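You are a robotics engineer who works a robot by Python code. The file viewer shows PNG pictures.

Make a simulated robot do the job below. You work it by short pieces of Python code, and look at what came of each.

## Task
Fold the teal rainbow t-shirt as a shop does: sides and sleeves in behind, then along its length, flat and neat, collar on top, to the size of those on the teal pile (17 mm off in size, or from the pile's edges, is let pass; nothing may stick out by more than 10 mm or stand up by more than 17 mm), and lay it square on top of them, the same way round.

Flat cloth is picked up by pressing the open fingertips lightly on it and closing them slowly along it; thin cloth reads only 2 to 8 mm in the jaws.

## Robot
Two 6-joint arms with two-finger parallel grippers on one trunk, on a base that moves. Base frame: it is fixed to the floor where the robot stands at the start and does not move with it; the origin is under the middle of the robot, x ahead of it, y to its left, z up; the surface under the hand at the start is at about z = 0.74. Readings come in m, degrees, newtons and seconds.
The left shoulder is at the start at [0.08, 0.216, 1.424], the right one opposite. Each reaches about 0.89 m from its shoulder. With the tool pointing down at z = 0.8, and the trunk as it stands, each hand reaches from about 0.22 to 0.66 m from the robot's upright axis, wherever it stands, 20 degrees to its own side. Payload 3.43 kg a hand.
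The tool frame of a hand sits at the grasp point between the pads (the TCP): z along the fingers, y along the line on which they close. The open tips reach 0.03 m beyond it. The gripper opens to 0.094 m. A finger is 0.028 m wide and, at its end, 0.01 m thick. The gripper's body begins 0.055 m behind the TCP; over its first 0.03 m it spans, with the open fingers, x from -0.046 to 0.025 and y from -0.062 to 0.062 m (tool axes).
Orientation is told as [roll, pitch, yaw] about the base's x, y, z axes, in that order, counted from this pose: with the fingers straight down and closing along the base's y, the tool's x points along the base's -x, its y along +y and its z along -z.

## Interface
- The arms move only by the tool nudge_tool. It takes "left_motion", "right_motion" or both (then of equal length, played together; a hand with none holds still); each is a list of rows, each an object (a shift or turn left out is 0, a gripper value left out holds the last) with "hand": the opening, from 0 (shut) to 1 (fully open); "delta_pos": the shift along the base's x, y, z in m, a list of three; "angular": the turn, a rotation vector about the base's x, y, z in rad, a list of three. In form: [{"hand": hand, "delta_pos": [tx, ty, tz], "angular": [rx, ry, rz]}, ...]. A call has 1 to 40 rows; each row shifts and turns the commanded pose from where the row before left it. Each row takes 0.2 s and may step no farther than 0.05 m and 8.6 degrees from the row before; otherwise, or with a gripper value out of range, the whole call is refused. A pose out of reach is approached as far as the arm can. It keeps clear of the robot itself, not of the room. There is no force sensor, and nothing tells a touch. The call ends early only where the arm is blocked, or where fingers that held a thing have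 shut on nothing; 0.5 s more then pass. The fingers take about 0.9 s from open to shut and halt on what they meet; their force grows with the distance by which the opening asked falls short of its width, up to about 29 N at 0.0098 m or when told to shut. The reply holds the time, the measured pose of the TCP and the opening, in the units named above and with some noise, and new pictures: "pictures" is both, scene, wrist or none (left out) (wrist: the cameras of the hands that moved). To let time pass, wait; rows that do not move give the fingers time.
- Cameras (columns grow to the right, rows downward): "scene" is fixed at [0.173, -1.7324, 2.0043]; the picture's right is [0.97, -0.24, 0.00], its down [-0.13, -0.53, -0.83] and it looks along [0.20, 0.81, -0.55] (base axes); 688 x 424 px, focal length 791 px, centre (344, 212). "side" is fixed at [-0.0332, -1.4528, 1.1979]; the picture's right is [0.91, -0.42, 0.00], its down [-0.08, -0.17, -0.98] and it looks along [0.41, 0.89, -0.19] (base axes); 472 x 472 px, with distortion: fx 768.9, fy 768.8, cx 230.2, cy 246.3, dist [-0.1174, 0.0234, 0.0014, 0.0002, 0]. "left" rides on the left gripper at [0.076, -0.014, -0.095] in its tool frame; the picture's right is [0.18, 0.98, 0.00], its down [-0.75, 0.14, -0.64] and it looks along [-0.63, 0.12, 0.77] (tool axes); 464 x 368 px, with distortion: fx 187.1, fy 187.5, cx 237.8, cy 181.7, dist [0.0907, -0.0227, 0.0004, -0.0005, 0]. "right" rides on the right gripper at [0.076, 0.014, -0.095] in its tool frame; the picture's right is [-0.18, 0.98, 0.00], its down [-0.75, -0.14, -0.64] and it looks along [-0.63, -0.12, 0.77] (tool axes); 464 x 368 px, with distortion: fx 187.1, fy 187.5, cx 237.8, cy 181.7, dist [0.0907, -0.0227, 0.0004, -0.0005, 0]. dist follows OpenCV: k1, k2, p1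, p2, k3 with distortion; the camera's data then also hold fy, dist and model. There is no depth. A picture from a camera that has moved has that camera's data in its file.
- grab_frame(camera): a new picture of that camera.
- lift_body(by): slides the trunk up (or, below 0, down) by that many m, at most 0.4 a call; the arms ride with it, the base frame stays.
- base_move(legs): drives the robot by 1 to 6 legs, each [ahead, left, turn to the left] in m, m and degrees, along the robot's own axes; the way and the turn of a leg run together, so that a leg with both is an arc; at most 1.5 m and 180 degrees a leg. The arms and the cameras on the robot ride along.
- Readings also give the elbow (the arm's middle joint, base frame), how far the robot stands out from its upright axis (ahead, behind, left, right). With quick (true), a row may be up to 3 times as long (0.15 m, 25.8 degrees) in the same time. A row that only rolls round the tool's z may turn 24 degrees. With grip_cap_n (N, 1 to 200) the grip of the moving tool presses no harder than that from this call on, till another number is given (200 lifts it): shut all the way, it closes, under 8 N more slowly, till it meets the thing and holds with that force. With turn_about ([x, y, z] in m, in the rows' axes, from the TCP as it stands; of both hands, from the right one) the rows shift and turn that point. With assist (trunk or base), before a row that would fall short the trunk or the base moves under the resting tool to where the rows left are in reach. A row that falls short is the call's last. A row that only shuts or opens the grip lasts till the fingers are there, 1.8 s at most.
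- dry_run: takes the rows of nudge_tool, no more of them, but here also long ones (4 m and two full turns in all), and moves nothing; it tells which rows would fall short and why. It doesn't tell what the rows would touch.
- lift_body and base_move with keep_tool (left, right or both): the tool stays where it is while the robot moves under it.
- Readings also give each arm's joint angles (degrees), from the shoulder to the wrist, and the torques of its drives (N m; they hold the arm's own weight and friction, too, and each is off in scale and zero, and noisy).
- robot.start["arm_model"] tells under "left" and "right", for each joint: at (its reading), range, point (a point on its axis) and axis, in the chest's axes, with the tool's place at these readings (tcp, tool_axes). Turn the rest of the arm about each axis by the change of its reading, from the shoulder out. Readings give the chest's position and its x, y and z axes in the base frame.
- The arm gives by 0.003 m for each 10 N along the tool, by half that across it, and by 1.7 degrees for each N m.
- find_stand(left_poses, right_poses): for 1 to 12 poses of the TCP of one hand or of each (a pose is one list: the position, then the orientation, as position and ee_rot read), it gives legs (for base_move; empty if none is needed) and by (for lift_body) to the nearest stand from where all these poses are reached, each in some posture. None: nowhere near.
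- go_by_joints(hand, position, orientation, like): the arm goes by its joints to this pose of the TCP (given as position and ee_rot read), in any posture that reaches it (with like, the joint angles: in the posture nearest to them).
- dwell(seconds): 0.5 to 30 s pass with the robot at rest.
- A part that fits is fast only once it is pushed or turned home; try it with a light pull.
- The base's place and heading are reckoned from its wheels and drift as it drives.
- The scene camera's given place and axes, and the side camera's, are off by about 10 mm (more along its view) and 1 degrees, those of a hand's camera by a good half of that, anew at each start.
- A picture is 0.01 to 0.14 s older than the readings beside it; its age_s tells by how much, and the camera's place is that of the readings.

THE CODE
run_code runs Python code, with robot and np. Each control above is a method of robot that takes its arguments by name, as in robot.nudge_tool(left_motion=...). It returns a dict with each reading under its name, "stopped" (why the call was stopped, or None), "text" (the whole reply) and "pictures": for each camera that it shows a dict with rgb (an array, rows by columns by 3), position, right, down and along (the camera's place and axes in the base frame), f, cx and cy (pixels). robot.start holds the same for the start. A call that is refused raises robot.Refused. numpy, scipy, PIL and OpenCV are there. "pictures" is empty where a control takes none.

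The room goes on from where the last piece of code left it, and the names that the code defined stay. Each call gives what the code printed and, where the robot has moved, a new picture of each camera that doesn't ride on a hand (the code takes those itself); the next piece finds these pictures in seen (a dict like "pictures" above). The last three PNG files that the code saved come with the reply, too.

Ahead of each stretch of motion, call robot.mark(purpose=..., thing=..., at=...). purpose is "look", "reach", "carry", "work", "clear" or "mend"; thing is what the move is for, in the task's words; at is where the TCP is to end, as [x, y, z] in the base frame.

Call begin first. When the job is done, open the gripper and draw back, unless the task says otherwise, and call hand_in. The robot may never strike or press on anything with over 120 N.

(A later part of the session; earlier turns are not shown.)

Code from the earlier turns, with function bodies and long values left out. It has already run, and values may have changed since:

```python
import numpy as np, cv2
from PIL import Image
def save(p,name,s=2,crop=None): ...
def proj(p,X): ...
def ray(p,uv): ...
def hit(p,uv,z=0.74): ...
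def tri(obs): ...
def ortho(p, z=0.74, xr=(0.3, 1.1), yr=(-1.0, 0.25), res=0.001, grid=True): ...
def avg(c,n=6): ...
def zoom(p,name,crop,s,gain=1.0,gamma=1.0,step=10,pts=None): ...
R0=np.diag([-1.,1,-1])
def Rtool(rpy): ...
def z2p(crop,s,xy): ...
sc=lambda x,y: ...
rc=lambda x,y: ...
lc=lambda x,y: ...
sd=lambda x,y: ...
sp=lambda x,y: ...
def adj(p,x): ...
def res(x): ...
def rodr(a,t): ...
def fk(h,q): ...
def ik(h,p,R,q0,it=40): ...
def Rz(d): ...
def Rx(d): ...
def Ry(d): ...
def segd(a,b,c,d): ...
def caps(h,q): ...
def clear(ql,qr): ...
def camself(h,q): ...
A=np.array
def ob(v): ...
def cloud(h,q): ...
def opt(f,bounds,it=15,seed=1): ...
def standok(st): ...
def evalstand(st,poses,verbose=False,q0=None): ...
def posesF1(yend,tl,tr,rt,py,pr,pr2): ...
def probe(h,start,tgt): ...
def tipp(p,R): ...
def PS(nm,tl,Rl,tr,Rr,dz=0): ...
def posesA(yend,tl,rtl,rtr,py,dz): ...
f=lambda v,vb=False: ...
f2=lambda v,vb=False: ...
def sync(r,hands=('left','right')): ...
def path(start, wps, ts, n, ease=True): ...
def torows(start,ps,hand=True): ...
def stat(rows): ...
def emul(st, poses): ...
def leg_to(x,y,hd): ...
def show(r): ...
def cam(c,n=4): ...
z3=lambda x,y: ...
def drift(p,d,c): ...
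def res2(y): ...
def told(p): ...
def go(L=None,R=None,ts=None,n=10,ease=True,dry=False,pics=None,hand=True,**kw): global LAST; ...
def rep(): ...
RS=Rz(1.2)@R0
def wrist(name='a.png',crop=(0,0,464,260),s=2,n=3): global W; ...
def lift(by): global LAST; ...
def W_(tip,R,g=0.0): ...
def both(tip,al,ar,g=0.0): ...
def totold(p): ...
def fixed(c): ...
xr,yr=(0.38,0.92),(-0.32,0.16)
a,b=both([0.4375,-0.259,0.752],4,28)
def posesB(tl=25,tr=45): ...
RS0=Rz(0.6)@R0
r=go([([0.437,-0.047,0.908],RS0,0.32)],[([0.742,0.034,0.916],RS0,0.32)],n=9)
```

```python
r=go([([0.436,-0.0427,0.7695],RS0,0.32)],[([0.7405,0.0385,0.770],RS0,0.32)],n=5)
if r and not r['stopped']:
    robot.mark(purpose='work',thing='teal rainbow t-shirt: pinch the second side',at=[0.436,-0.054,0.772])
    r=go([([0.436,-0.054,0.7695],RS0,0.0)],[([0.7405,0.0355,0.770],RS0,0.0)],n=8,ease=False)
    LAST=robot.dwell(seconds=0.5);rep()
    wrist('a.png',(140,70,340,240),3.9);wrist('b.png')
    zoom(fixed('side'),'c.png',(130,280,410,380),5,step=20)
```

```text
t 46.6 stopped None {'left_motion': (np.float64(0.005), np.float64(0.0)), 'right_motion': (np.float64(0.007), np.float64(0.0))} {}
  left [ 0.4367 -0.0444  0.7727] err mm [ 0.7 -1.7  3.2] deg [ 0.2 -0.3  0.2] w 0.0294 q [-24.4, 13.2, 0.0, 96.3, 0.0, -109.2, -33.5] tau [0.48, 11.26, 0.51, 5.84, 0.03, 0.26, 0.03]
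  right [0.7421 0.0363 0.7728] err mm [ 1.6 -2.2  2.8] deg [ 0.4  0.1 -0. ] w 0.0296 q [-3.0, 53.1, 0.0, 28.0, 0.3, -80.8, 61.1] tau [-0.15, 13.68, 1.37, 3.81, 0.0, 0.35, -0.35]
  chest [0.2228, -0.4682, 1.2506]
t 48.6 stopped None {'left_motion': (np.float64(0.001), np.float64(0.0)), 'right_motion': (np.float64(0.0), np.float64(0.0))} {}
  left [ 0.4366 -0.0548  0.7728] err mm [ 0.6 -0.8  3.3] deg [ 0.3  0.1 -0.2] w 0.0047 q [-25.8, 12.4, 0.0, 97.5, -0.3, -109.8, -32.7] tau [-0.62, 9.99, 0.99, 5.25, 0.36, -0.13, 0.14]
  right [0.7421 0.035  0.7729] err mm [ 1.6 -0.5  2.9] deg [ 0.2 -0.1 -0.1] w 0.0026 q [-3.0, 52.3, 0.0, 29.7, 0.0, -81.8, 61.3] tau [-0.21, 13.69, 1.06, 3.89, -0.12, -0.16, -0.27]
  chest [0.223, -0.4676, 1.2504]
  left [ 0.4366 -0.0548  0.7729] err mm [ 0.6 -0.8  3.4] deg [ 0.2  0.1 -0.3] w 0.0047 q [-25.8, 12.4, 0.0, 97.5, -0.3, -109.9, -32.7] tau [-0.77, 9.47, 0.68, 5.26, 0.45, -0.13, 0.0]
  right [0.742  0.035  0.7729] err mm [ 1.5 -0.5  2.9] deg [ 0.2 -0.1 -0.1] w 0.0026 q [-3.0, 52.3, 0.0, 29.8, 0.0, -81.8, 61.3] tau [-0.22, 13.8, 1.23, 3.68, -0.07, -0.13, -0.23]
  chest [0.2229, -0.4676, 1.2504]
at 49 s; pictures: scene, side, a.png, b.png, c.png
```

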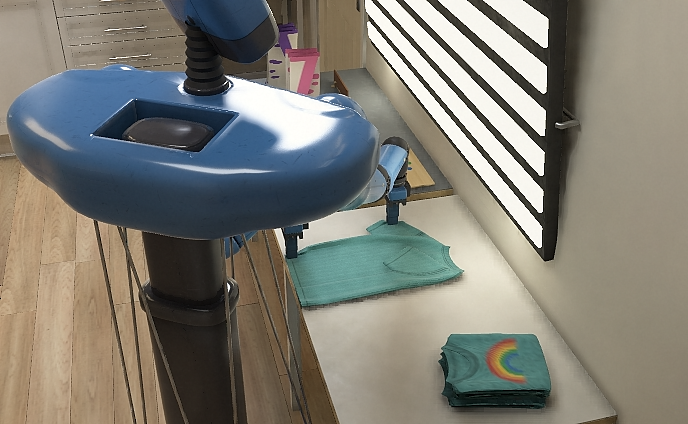

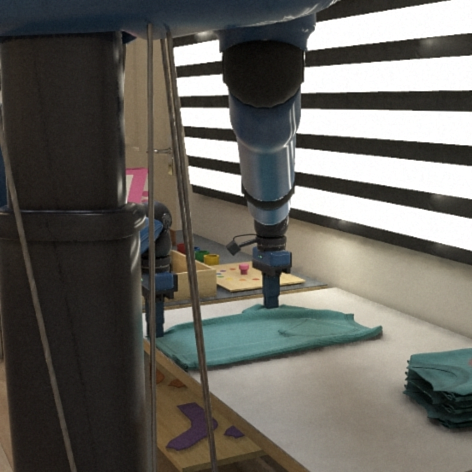

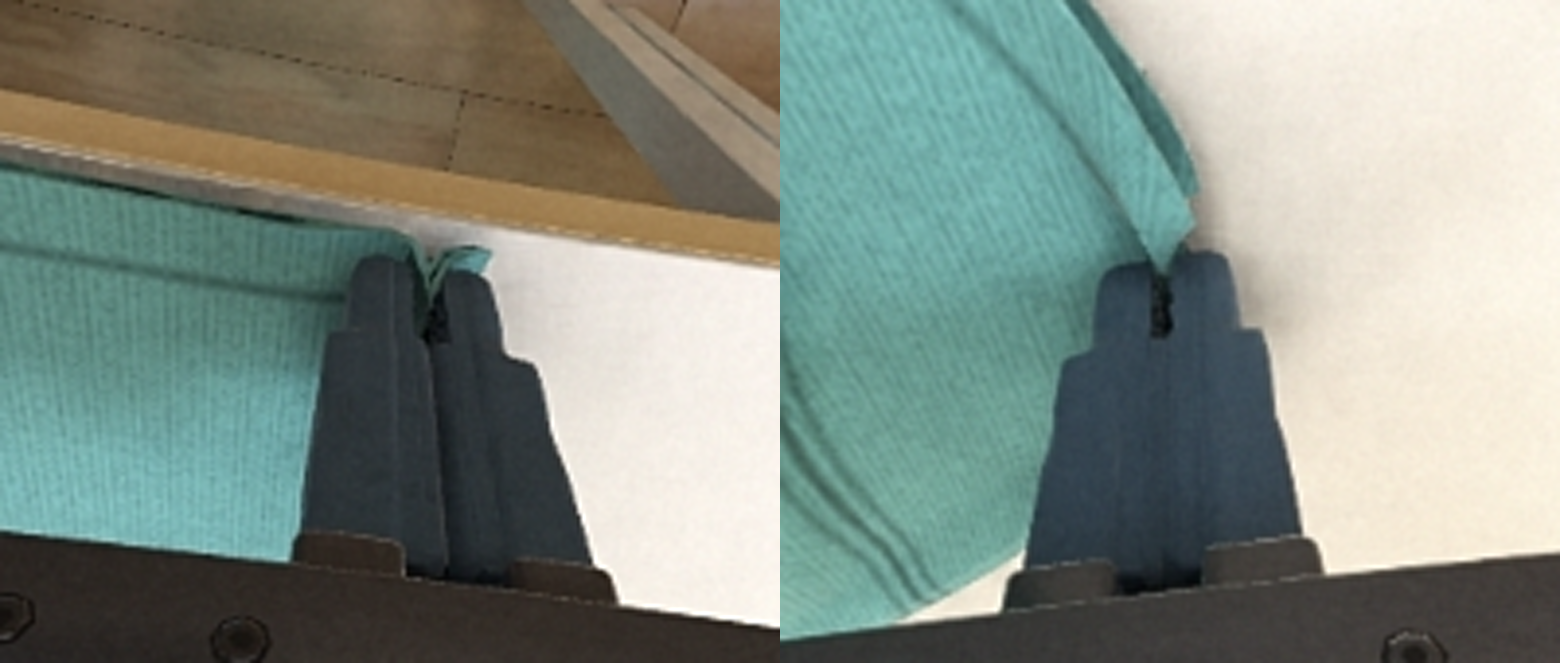

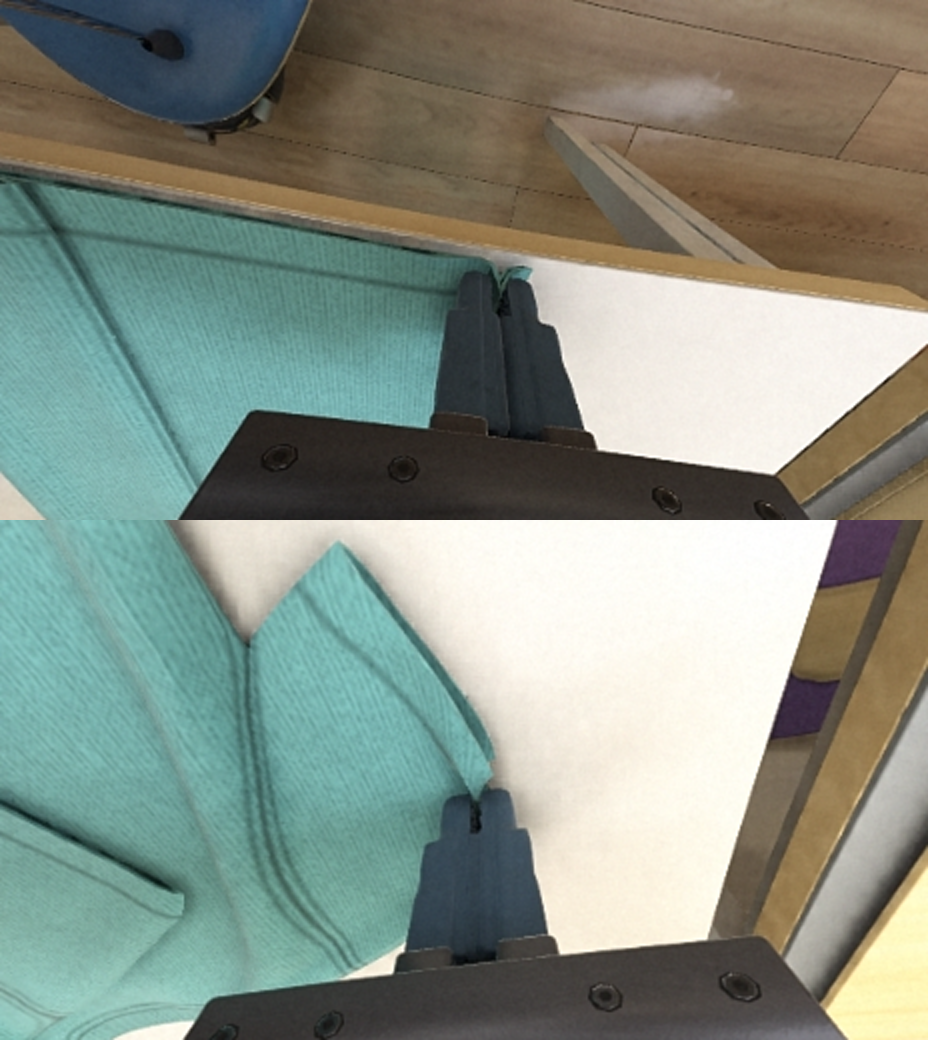

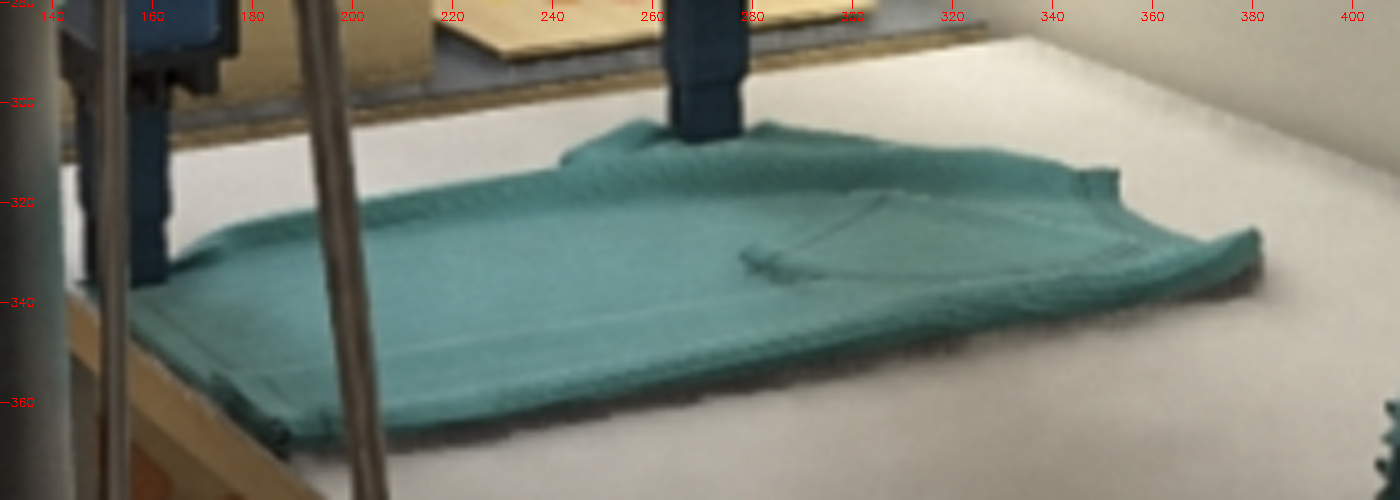

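```python
xr,yr=(0.38,0.92),(-0.32,0.12)
Image.fromarray(np.hstack([ortho(fixed('scene'),0.745,xr,yr,0.0006),ortho(W['right'],0.745,xr,yr,0.0006)])).save('a.png')
```

```text
at 49 s; pictures: a.png
```

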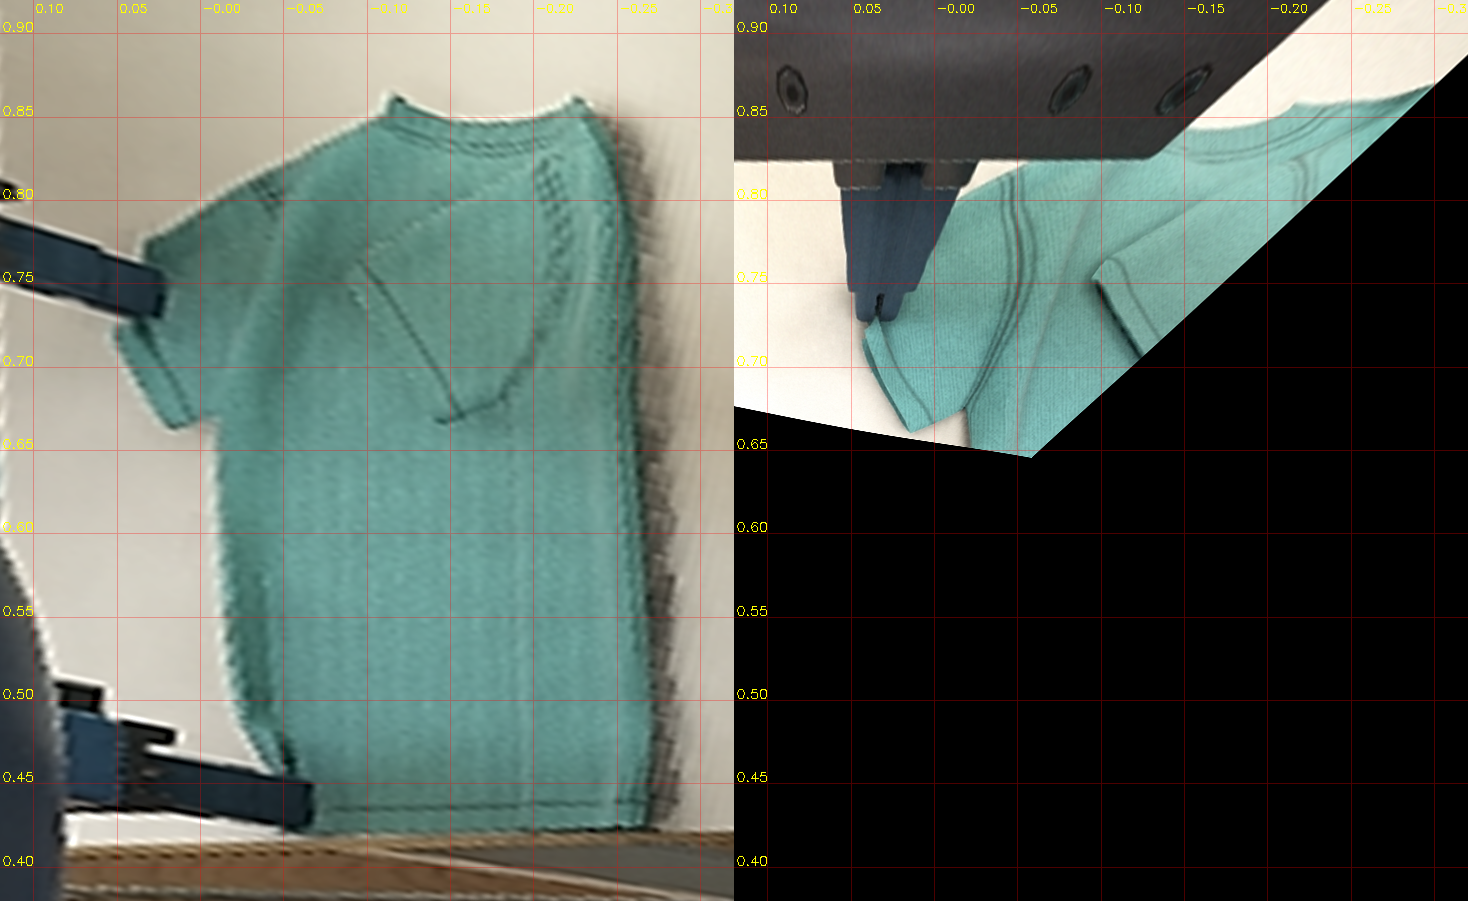

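```python
def T(tip,a,g=0.0): return W_(A(tip),Rz(0.6)@Rx(a)@R0,g)
robot.mark(purpose='work',thing='teal rainbow t-shirt: fold the second side and sleeve in',at=[0.439,-0.148,0.784])
L=[T([0.436,-0.058,0.756],3),T([0.4365,-0.068,0.770],8),T([0.4375,-0.096,0.781],15)]
R=[T([0.741,0.026,0.785],5),T([0.742,0.0,0.829],12),T([0.745,-0.088,0.862],25)]
r=go(L,R,ts=[0.5,1,2],n=14)
if r:
    wrist('b.png');zoom(fixed('side'),'c.png',(130,230,410,380),5,step=20)
```

```text
t 52.4 stopped None {'left_motion': (np.float64(0.007), np.float64(1.9)), 'right_motion': (np.float64(0.02), np.float64(2.6))} {}
  left [ 0.4381 -0.1049  0.8101] err mm [ 0.5 -1.1  0.1] deg [ 0.1  0.2 -0.1] w 0.0044 q [-39.0, 7.1, 0.0, 110.2, -15.4, -111.7, -25.7] tau [0.51, 11.3, 0.8, 6.98, -0.2, 0.04, 0.05]
  right [ 0.7465 -0.102   0.8891] err mm [ 1.4 -1.3 -0.1] deg [ 0.  -0.2 -0.2] w 0.0023 q [11.4, 19.7, 0.0, 105.6, 17.3, -105.7, 54.4] tau [-0.14, 10.74, 1.32, 4.56, 0.12, 0.47, -0.38]
  chest [0.2239, -0.4669, 1.2504]
at 53 s; pictures: scene, side, b.png, c.png
```

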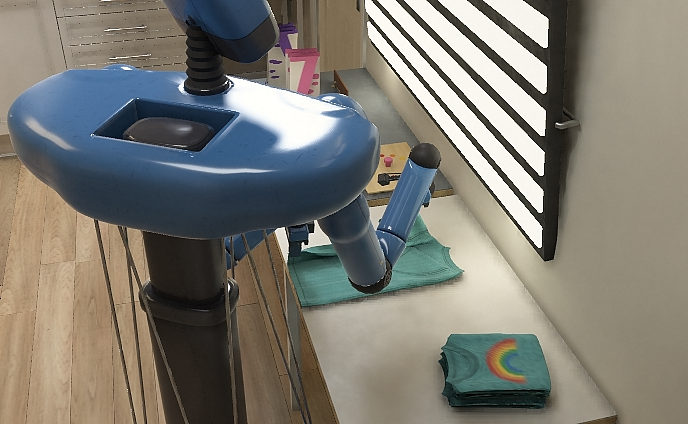

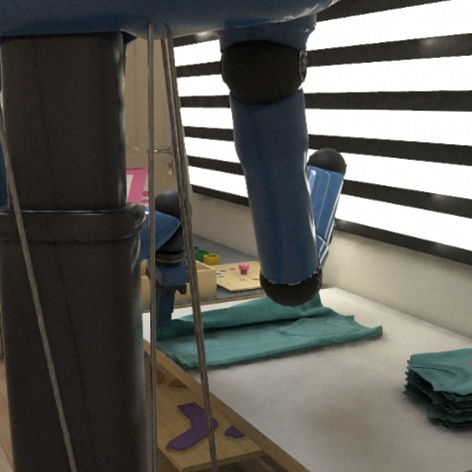

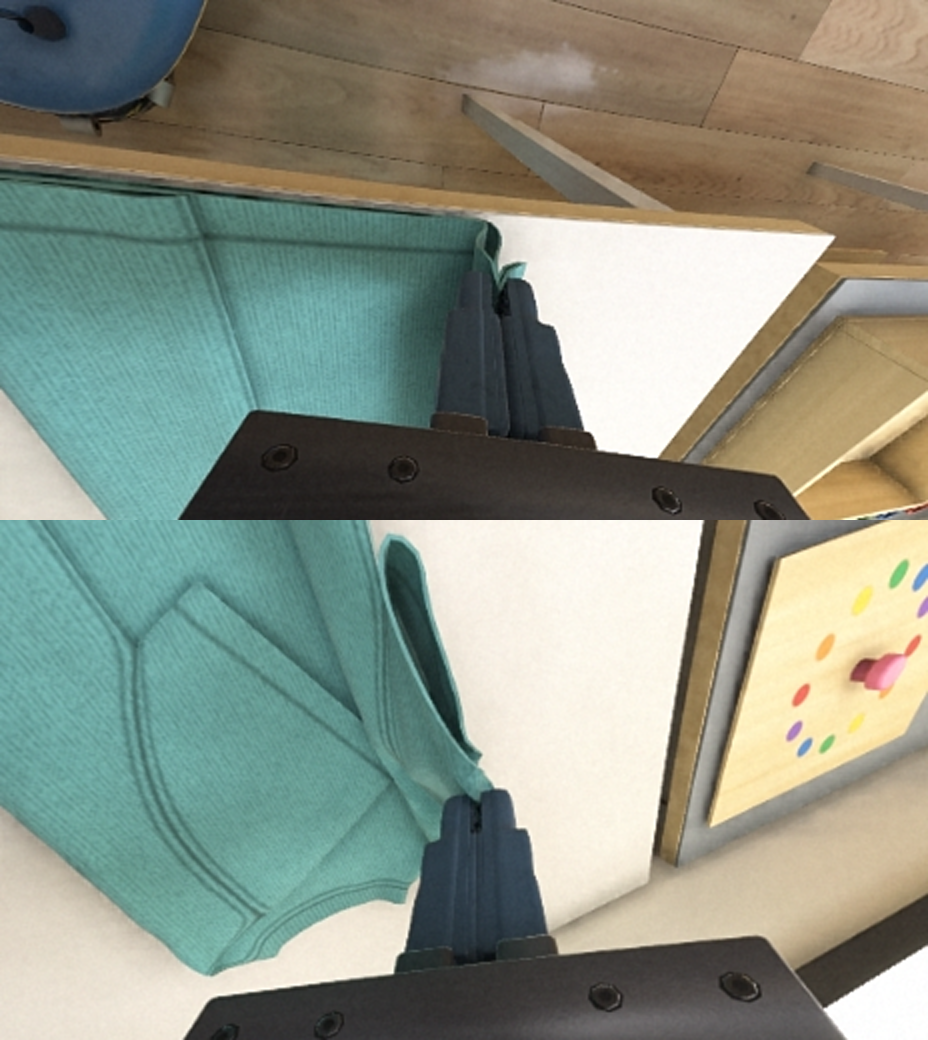

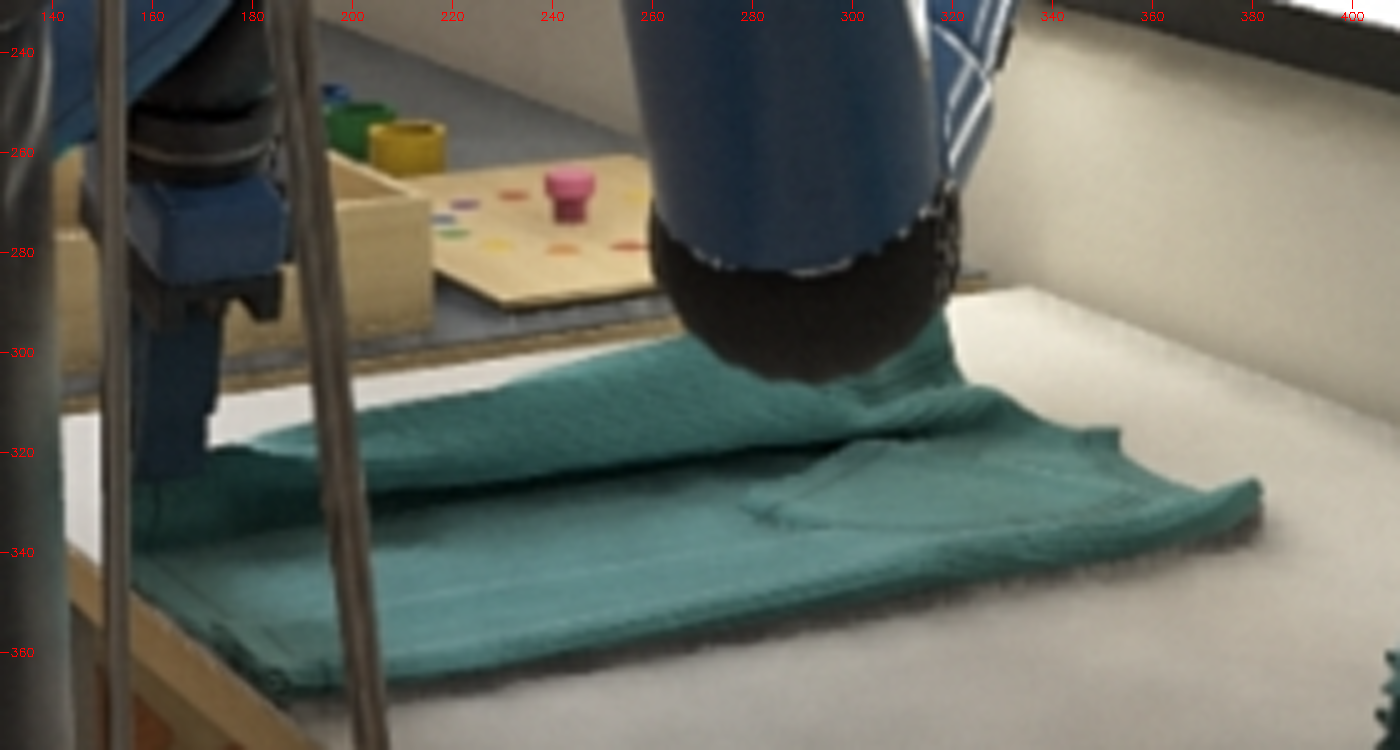

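```python
L=[T([0.438,-0.124,0.775],21),T([0.439,-0.136,0.760],25)]
R=[T([0.749,-0.172,0.838],37),T([0.751,-0.203,0.775],45)]
r=go(L,R,ts=[1,1.8],n=13)
if r:
    wrist('b.png');zoom(fixed('side'),'c.png',(130,260,410,380),5,step=20)
    Image.fromarray(np.hstack([ortho(W['left'],0.747,xr,(-0.32,0.02),0.0007),ortho(W['right'],0.747,xr,(-0.32,0.02),0.0007),ortho(fixed('scene'),0.747,xr,(-0.32,0.02),0.0007)])).save('a.png')
```

```text
t 55.7 stopped None {'left_motion': (np.float64(0.005), np.float64(1.0)), 'right_motion': (np.float64(0.015), np.float64(2.0))} {}
  left [ 0.4396 -0.1496  0.787 ] err mm [ 0.5 -0.9 -0.2] deg [ 0.1 -0.3 -0.1] w 0.0044 q [-50.8, 2.6, 0.0, 109.1, -26.0, -106.2, -15.9] tau [0.19, 9.2, 1.04, 7.28, -0.49, 0.13, 0.02]
  right [ 0.7529 -0.2266  0.7956] err mm [ 1.7 -2.4 -0.6] deg [ 0.2 -0.1  0.1] w 0.0023 q [34.3, -2.7, 0.0, 109.1, 40.6, -85.6, 28.2] tau [-0.73, 5.48, 1.32, 5.7, 0.43, 0.62, -0.23]
  chest [0.2237, -0.4668, 1.2504]
at 56 s; pictures: scene, side, b.png, c.png, a.png
```

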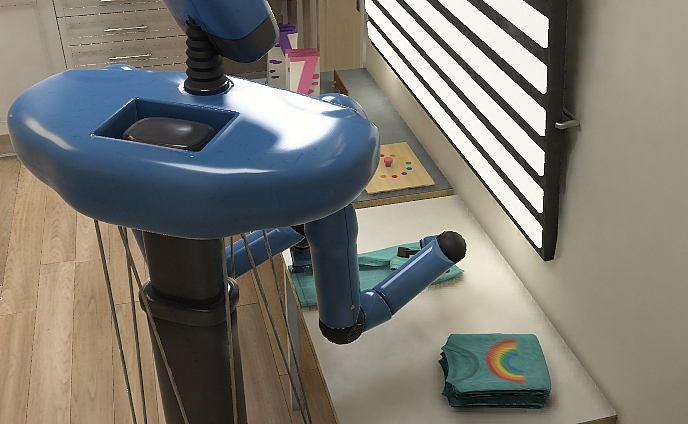

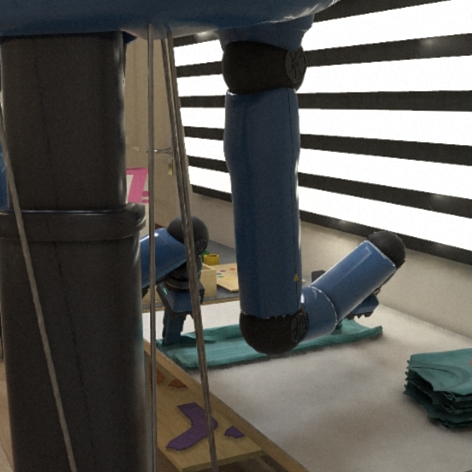

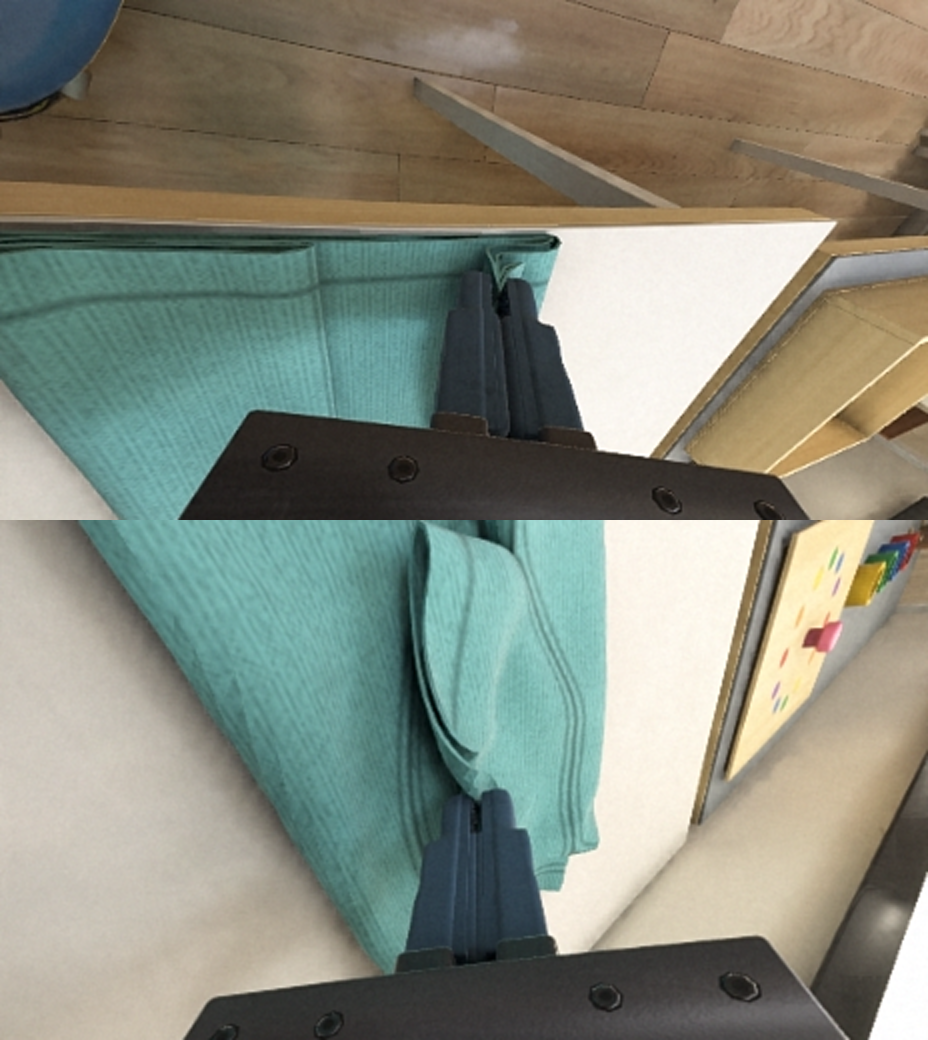

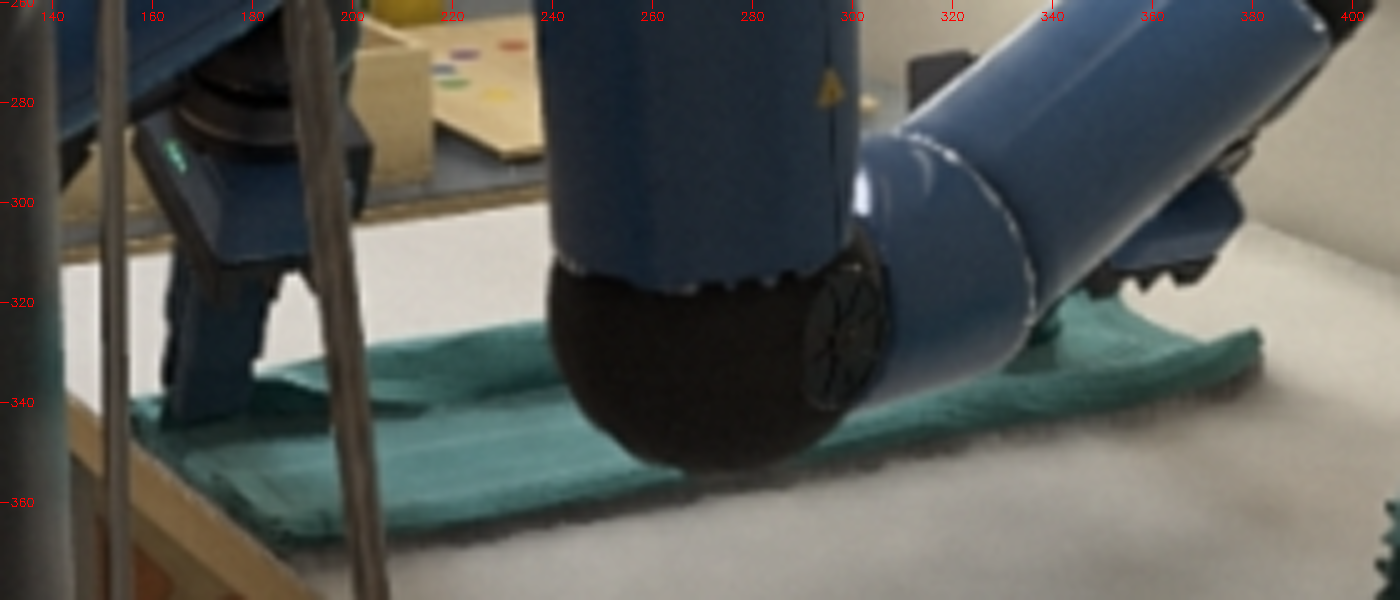

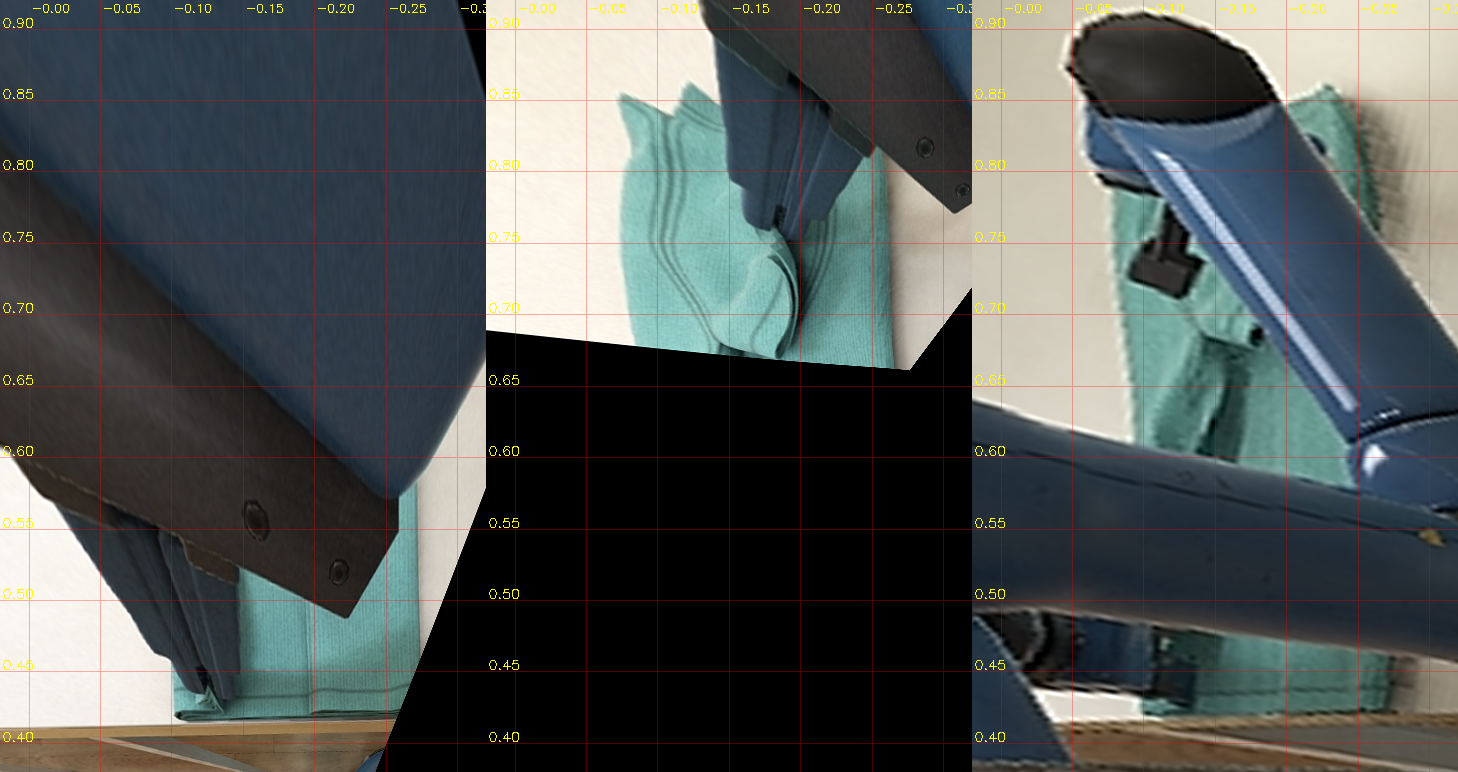

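```python
L=[T([0.439,-0.137,0.757],20,0.0),T([0.439,-0.143,0.7545],13,0.22),T([0.439,-0.153,0.7525],10,0.24),T([0.440,-0.182,0.752],10,0.24),T([0.443,-0.19,0.765],18,0.26)]
R=[T([0.751,-0.212,0.768],45,0.0),T([0.751,-0.220,0.766],36,0.20),T([0.751,-0.230,0.764],26,0.24),T([0.751,-0.258,0.765],20,0.24),T([0.753,-0.27,0.785],20,0.26)]
print(evalstand((0.2238,-0.467,58.75,1.25),[('p',a[0],a[1],b[0],b[1]) for a,b in zip(L,R)],True))
r=go(L,R,ts=[2,6,9,14,17],n=17,ease=False,dry=True)
```

```text
p [ -48.    3.  109.  -21. -108.  -18.] [ 35.  -4. 109.  41. -85.  27.] err 0.0 0.0 clr 0.178 rod 0.008 mg 7
p [ -45.    4.  109.  -13. -110.  -19.] [ 32.  -2. 111.  32. -91.  32.] err 0.0 0.0 clr 0.177 rod 0.009 mg 5
p [ -44.    4.  109.  -10. -111.  -18.] [ 28.   1. 111.  23. -98.  36.] err 0.0 0.0 clr 0.173 rod 0.01 mg 4
p [ -49.    4.  110.  -11. -111.  -14.] [  29.    1.  113.   18. -104.   35.] err 0.0 0.0 clr 0.159 rod 0.007 mg 4
p [ -55.    4.  111.  -19. -112.  -11.] [  31.    1.  117.   19. -108.   35.] err 0.0 0.0 clr 0.127 rod 0.001 mg 3
-13.449384144839351
DRY {'left_motion': (np.float64(0.007), np.float64(3.7)), 'right_motion': (np.float64(0.01), np.float64(3.8))} every row is in reach
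at 56 s; pictures: scene, side
```

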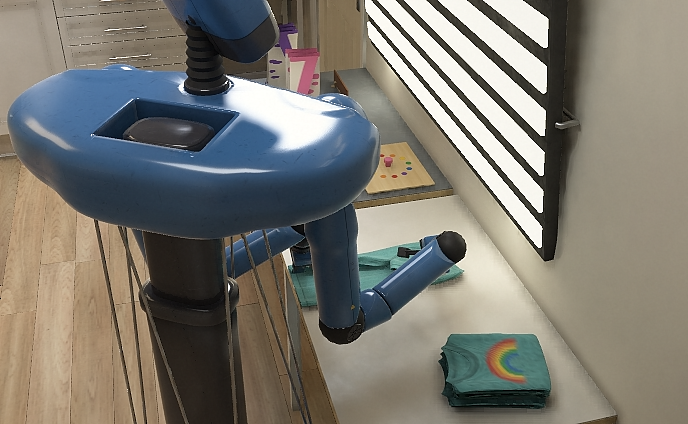

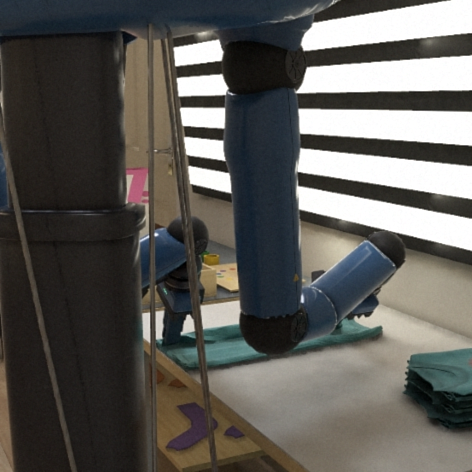

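```python
robot.mark(purpose='work',thing='teal rainbow t-shirt: let go and stroke the folded side flat',at=[0.44,-0.187,0.782])
L=[T([0.439,-0.137,0.757],20,0.0),T([0.439,-0.143,0.7545],13,0.22),T([0.439,-0.153,0.7525],10,0.24),T([0.440,-0.182,0.752],10,0.24)]
R=[T([0.751,-0.212,0.768],45,0.0),T([0.751,-0.220,0.767],36,0.20),T([0.751,-0.230,0.766],26,0.24),T([0.751,-0.252,0.769],20,0.24)]
r=go(L,R,ts=[2,6,9,14],n=14,ease=False)
if r:
    wrist('b.png');zoom(fixed('side'),'c.png',(130,260,410,380),5,step=20)
```

```text
t 59.2 stopped None {'left_motion': (np.float64(0.007), np.float64(2.7)), 'right_motion': (np.float64(0.007), np.float64(3.8))} {}
  left [ 0.4405 -0.1886  0.7813] err mm [ 0.4 -1.4 -0.2] deg [ 0.3  0.1 -0.2] w 0.0224 q [-49.1, 3.5, 0.0, 109.9, -10.9, -111.4, -13.5] tau [-0.8, 9.91, 1.03, 7.32, -0.15, -0.05, 0.02]
  right [ 0.7529 -0.2639  0.7966] err mm [ 1.8 -1.6 -0.6] deg [ 0.2  0.  -0.1] w 0.0213 q [28.7, 1.6, 0.0, 113.3, 18.0, -103.9, 35.5] tau [-0.99, 6.91, 1.25, 4.8, 0.24, 0.26, -0.23]
  chest [0.2239, -0.4666, 1.2504]
at 59 s; pictures: scene, side, b.png, c.png
```

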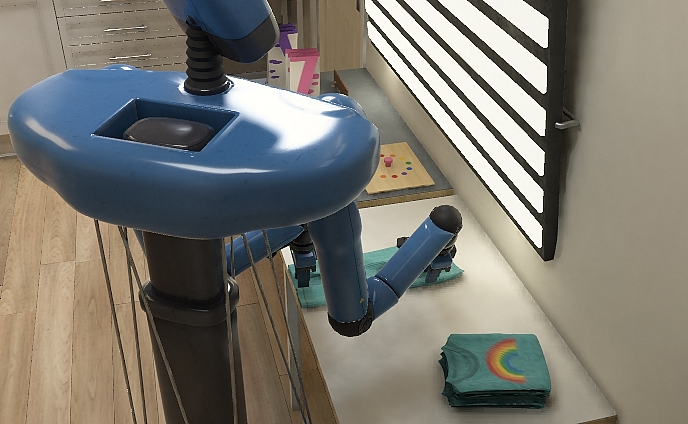

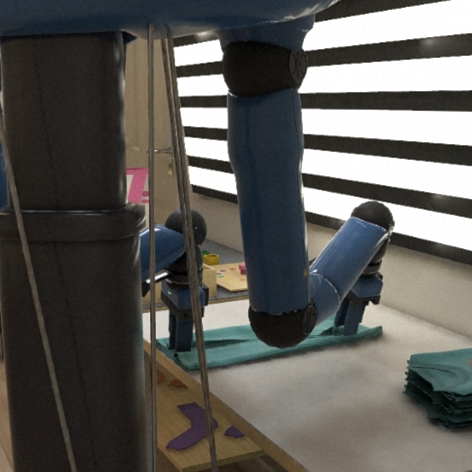

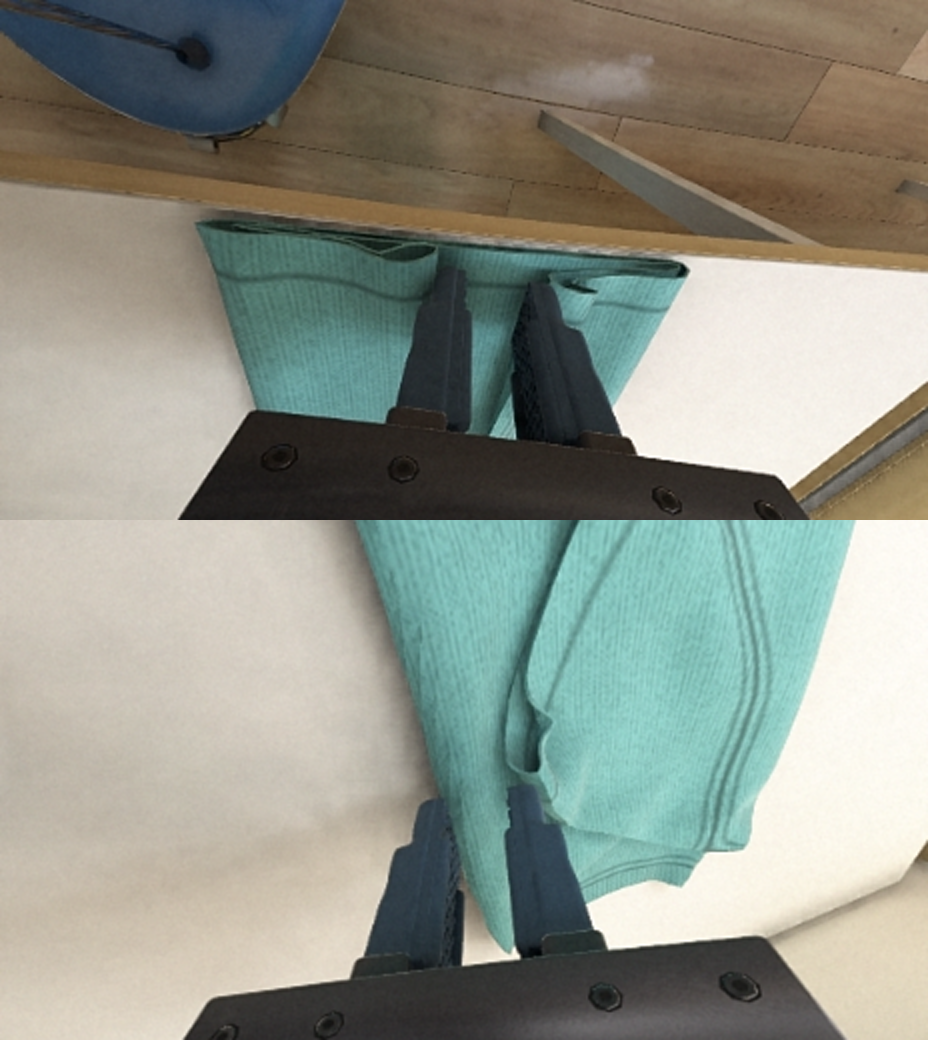

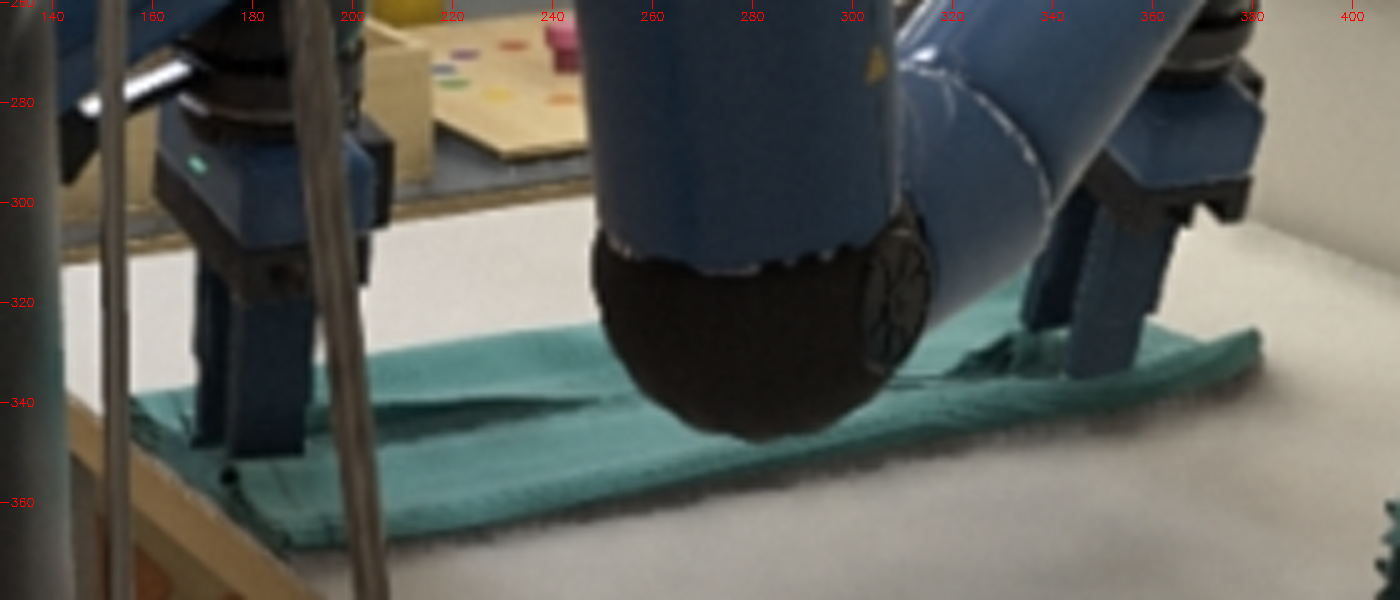

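```python
zoom(W['left'],'a.png',(90,90,360,200),5,step=20);zoom(W['right'],'b.png',(170,0,440,230),4,step=20)
Image.fromarray(np.hstack([ortho(W['left'],0.746,(0.39,0.55),(-0.30,-0.07),0.0003),ortho(W['right'],0.752,(0.69,0.87,),(-0.29,-0.05),0.0003)[:534]])).save('c.png')
```

```text
at 59 s; pictures: a.png, b.png, c.png
```

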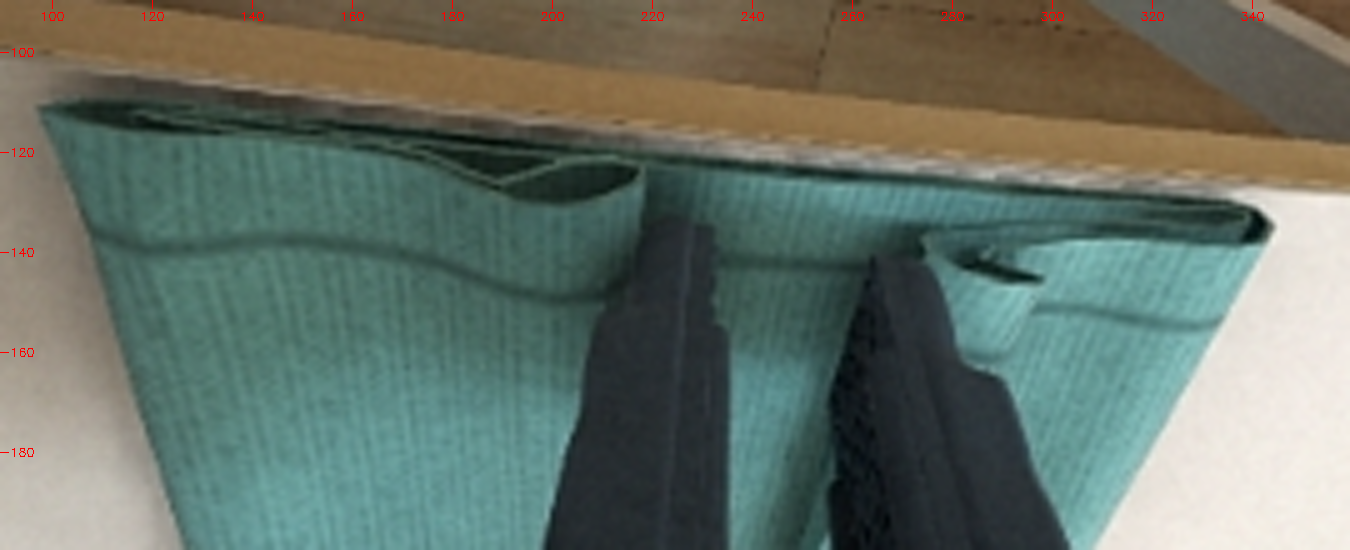

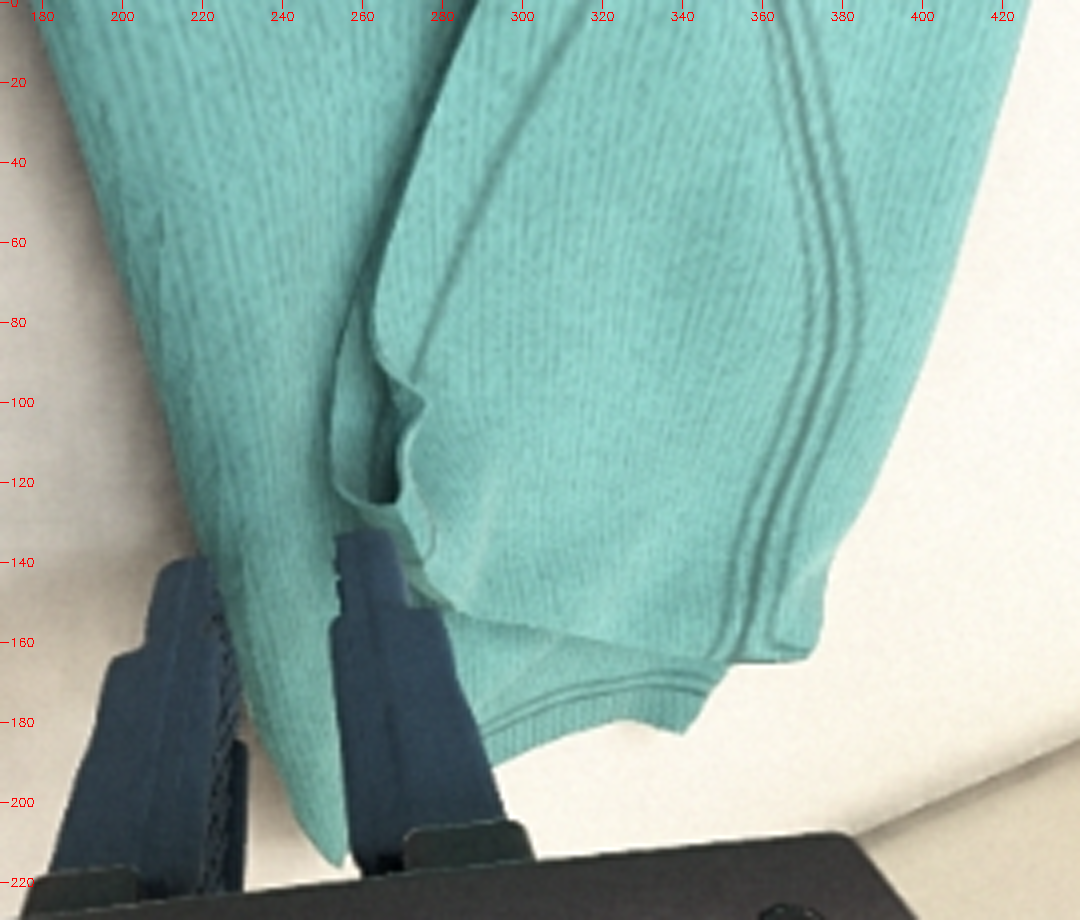

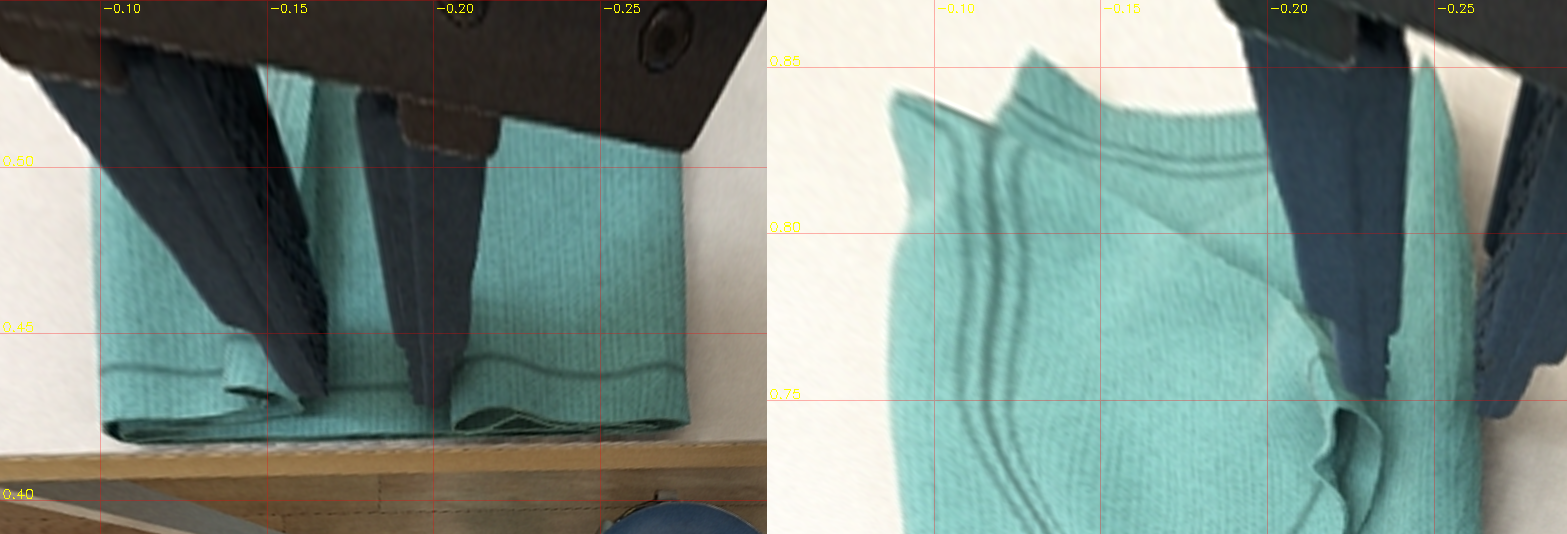

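```python
robot.mark(purpose='work',thing='teal rainbow t-shirt: smooth the hem corner and sleeve tip',at=[0.439,-0.185,0.78])
L=[T([0.440,-0.178,0.770],16,0.24),T([0.439,-0.150,0.776],14,0.10),T([0.438,-0.121,0.770],10,0.0),T([0.438,-0.120,0.7535],7,0.0),T([0.438,-0.150,0.7505],6,0.0),T([0.438,-0.180,0.750],6,0.0)]
R=[T([0.750,-0.247,0.782],20,0.24),T([0.746,-0.215,0.788],15,0.10),T([0.742,-0.183,0.780],8,0.0),T([0.741,-0.182,0.761],4,0.0),T([0.741,-0.212,0.758],4,0.0),T([0.741,-0.240,0.758],4,0.0)]
r=go(L,R,ts=[2,4,6,9,13,17],n=17,ease=False)
if r:
    wrist('b.png');zoom(fixed('side'),'c.png',(130,260,410,380),5,step=20)
```

```text
t 63.2 stopped None {'left_motion': (np.float64(0.019), np.float64(4.2)), 'right_motion': (np.float64(0.022), np.float64(3.7))} {}
  left [ 0.4385 -0.1844  0.7794] err mm [ 0.5 -1.3 -0.4] deg [ 0.3 -0.2  0.1] w 0.0 q [-46.2, 3.6, 0.0, 109.8, -6.7, -111.8, -14.4] tau [0.25, 10.5, 0.97, 7.44, -0.02, -0.08, 0.06]
  right [ 0.7429 -0.2438  0.7873] err mm [ 1.9 -1.7 -0.6] deg [ 0.4  0.  -0.2] w 0.0 q [18.2, 7.0, 0.0, 107.2, 3.6, -111.3, 41.5] tau [-0.74, 8.04, 1.1, 5.06, -0.04, -0.07, -0.28]
  chest [0.2238, -0.4666, 1.2504]
at 63 s; pictures: scene, side, b.png, c.png
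```

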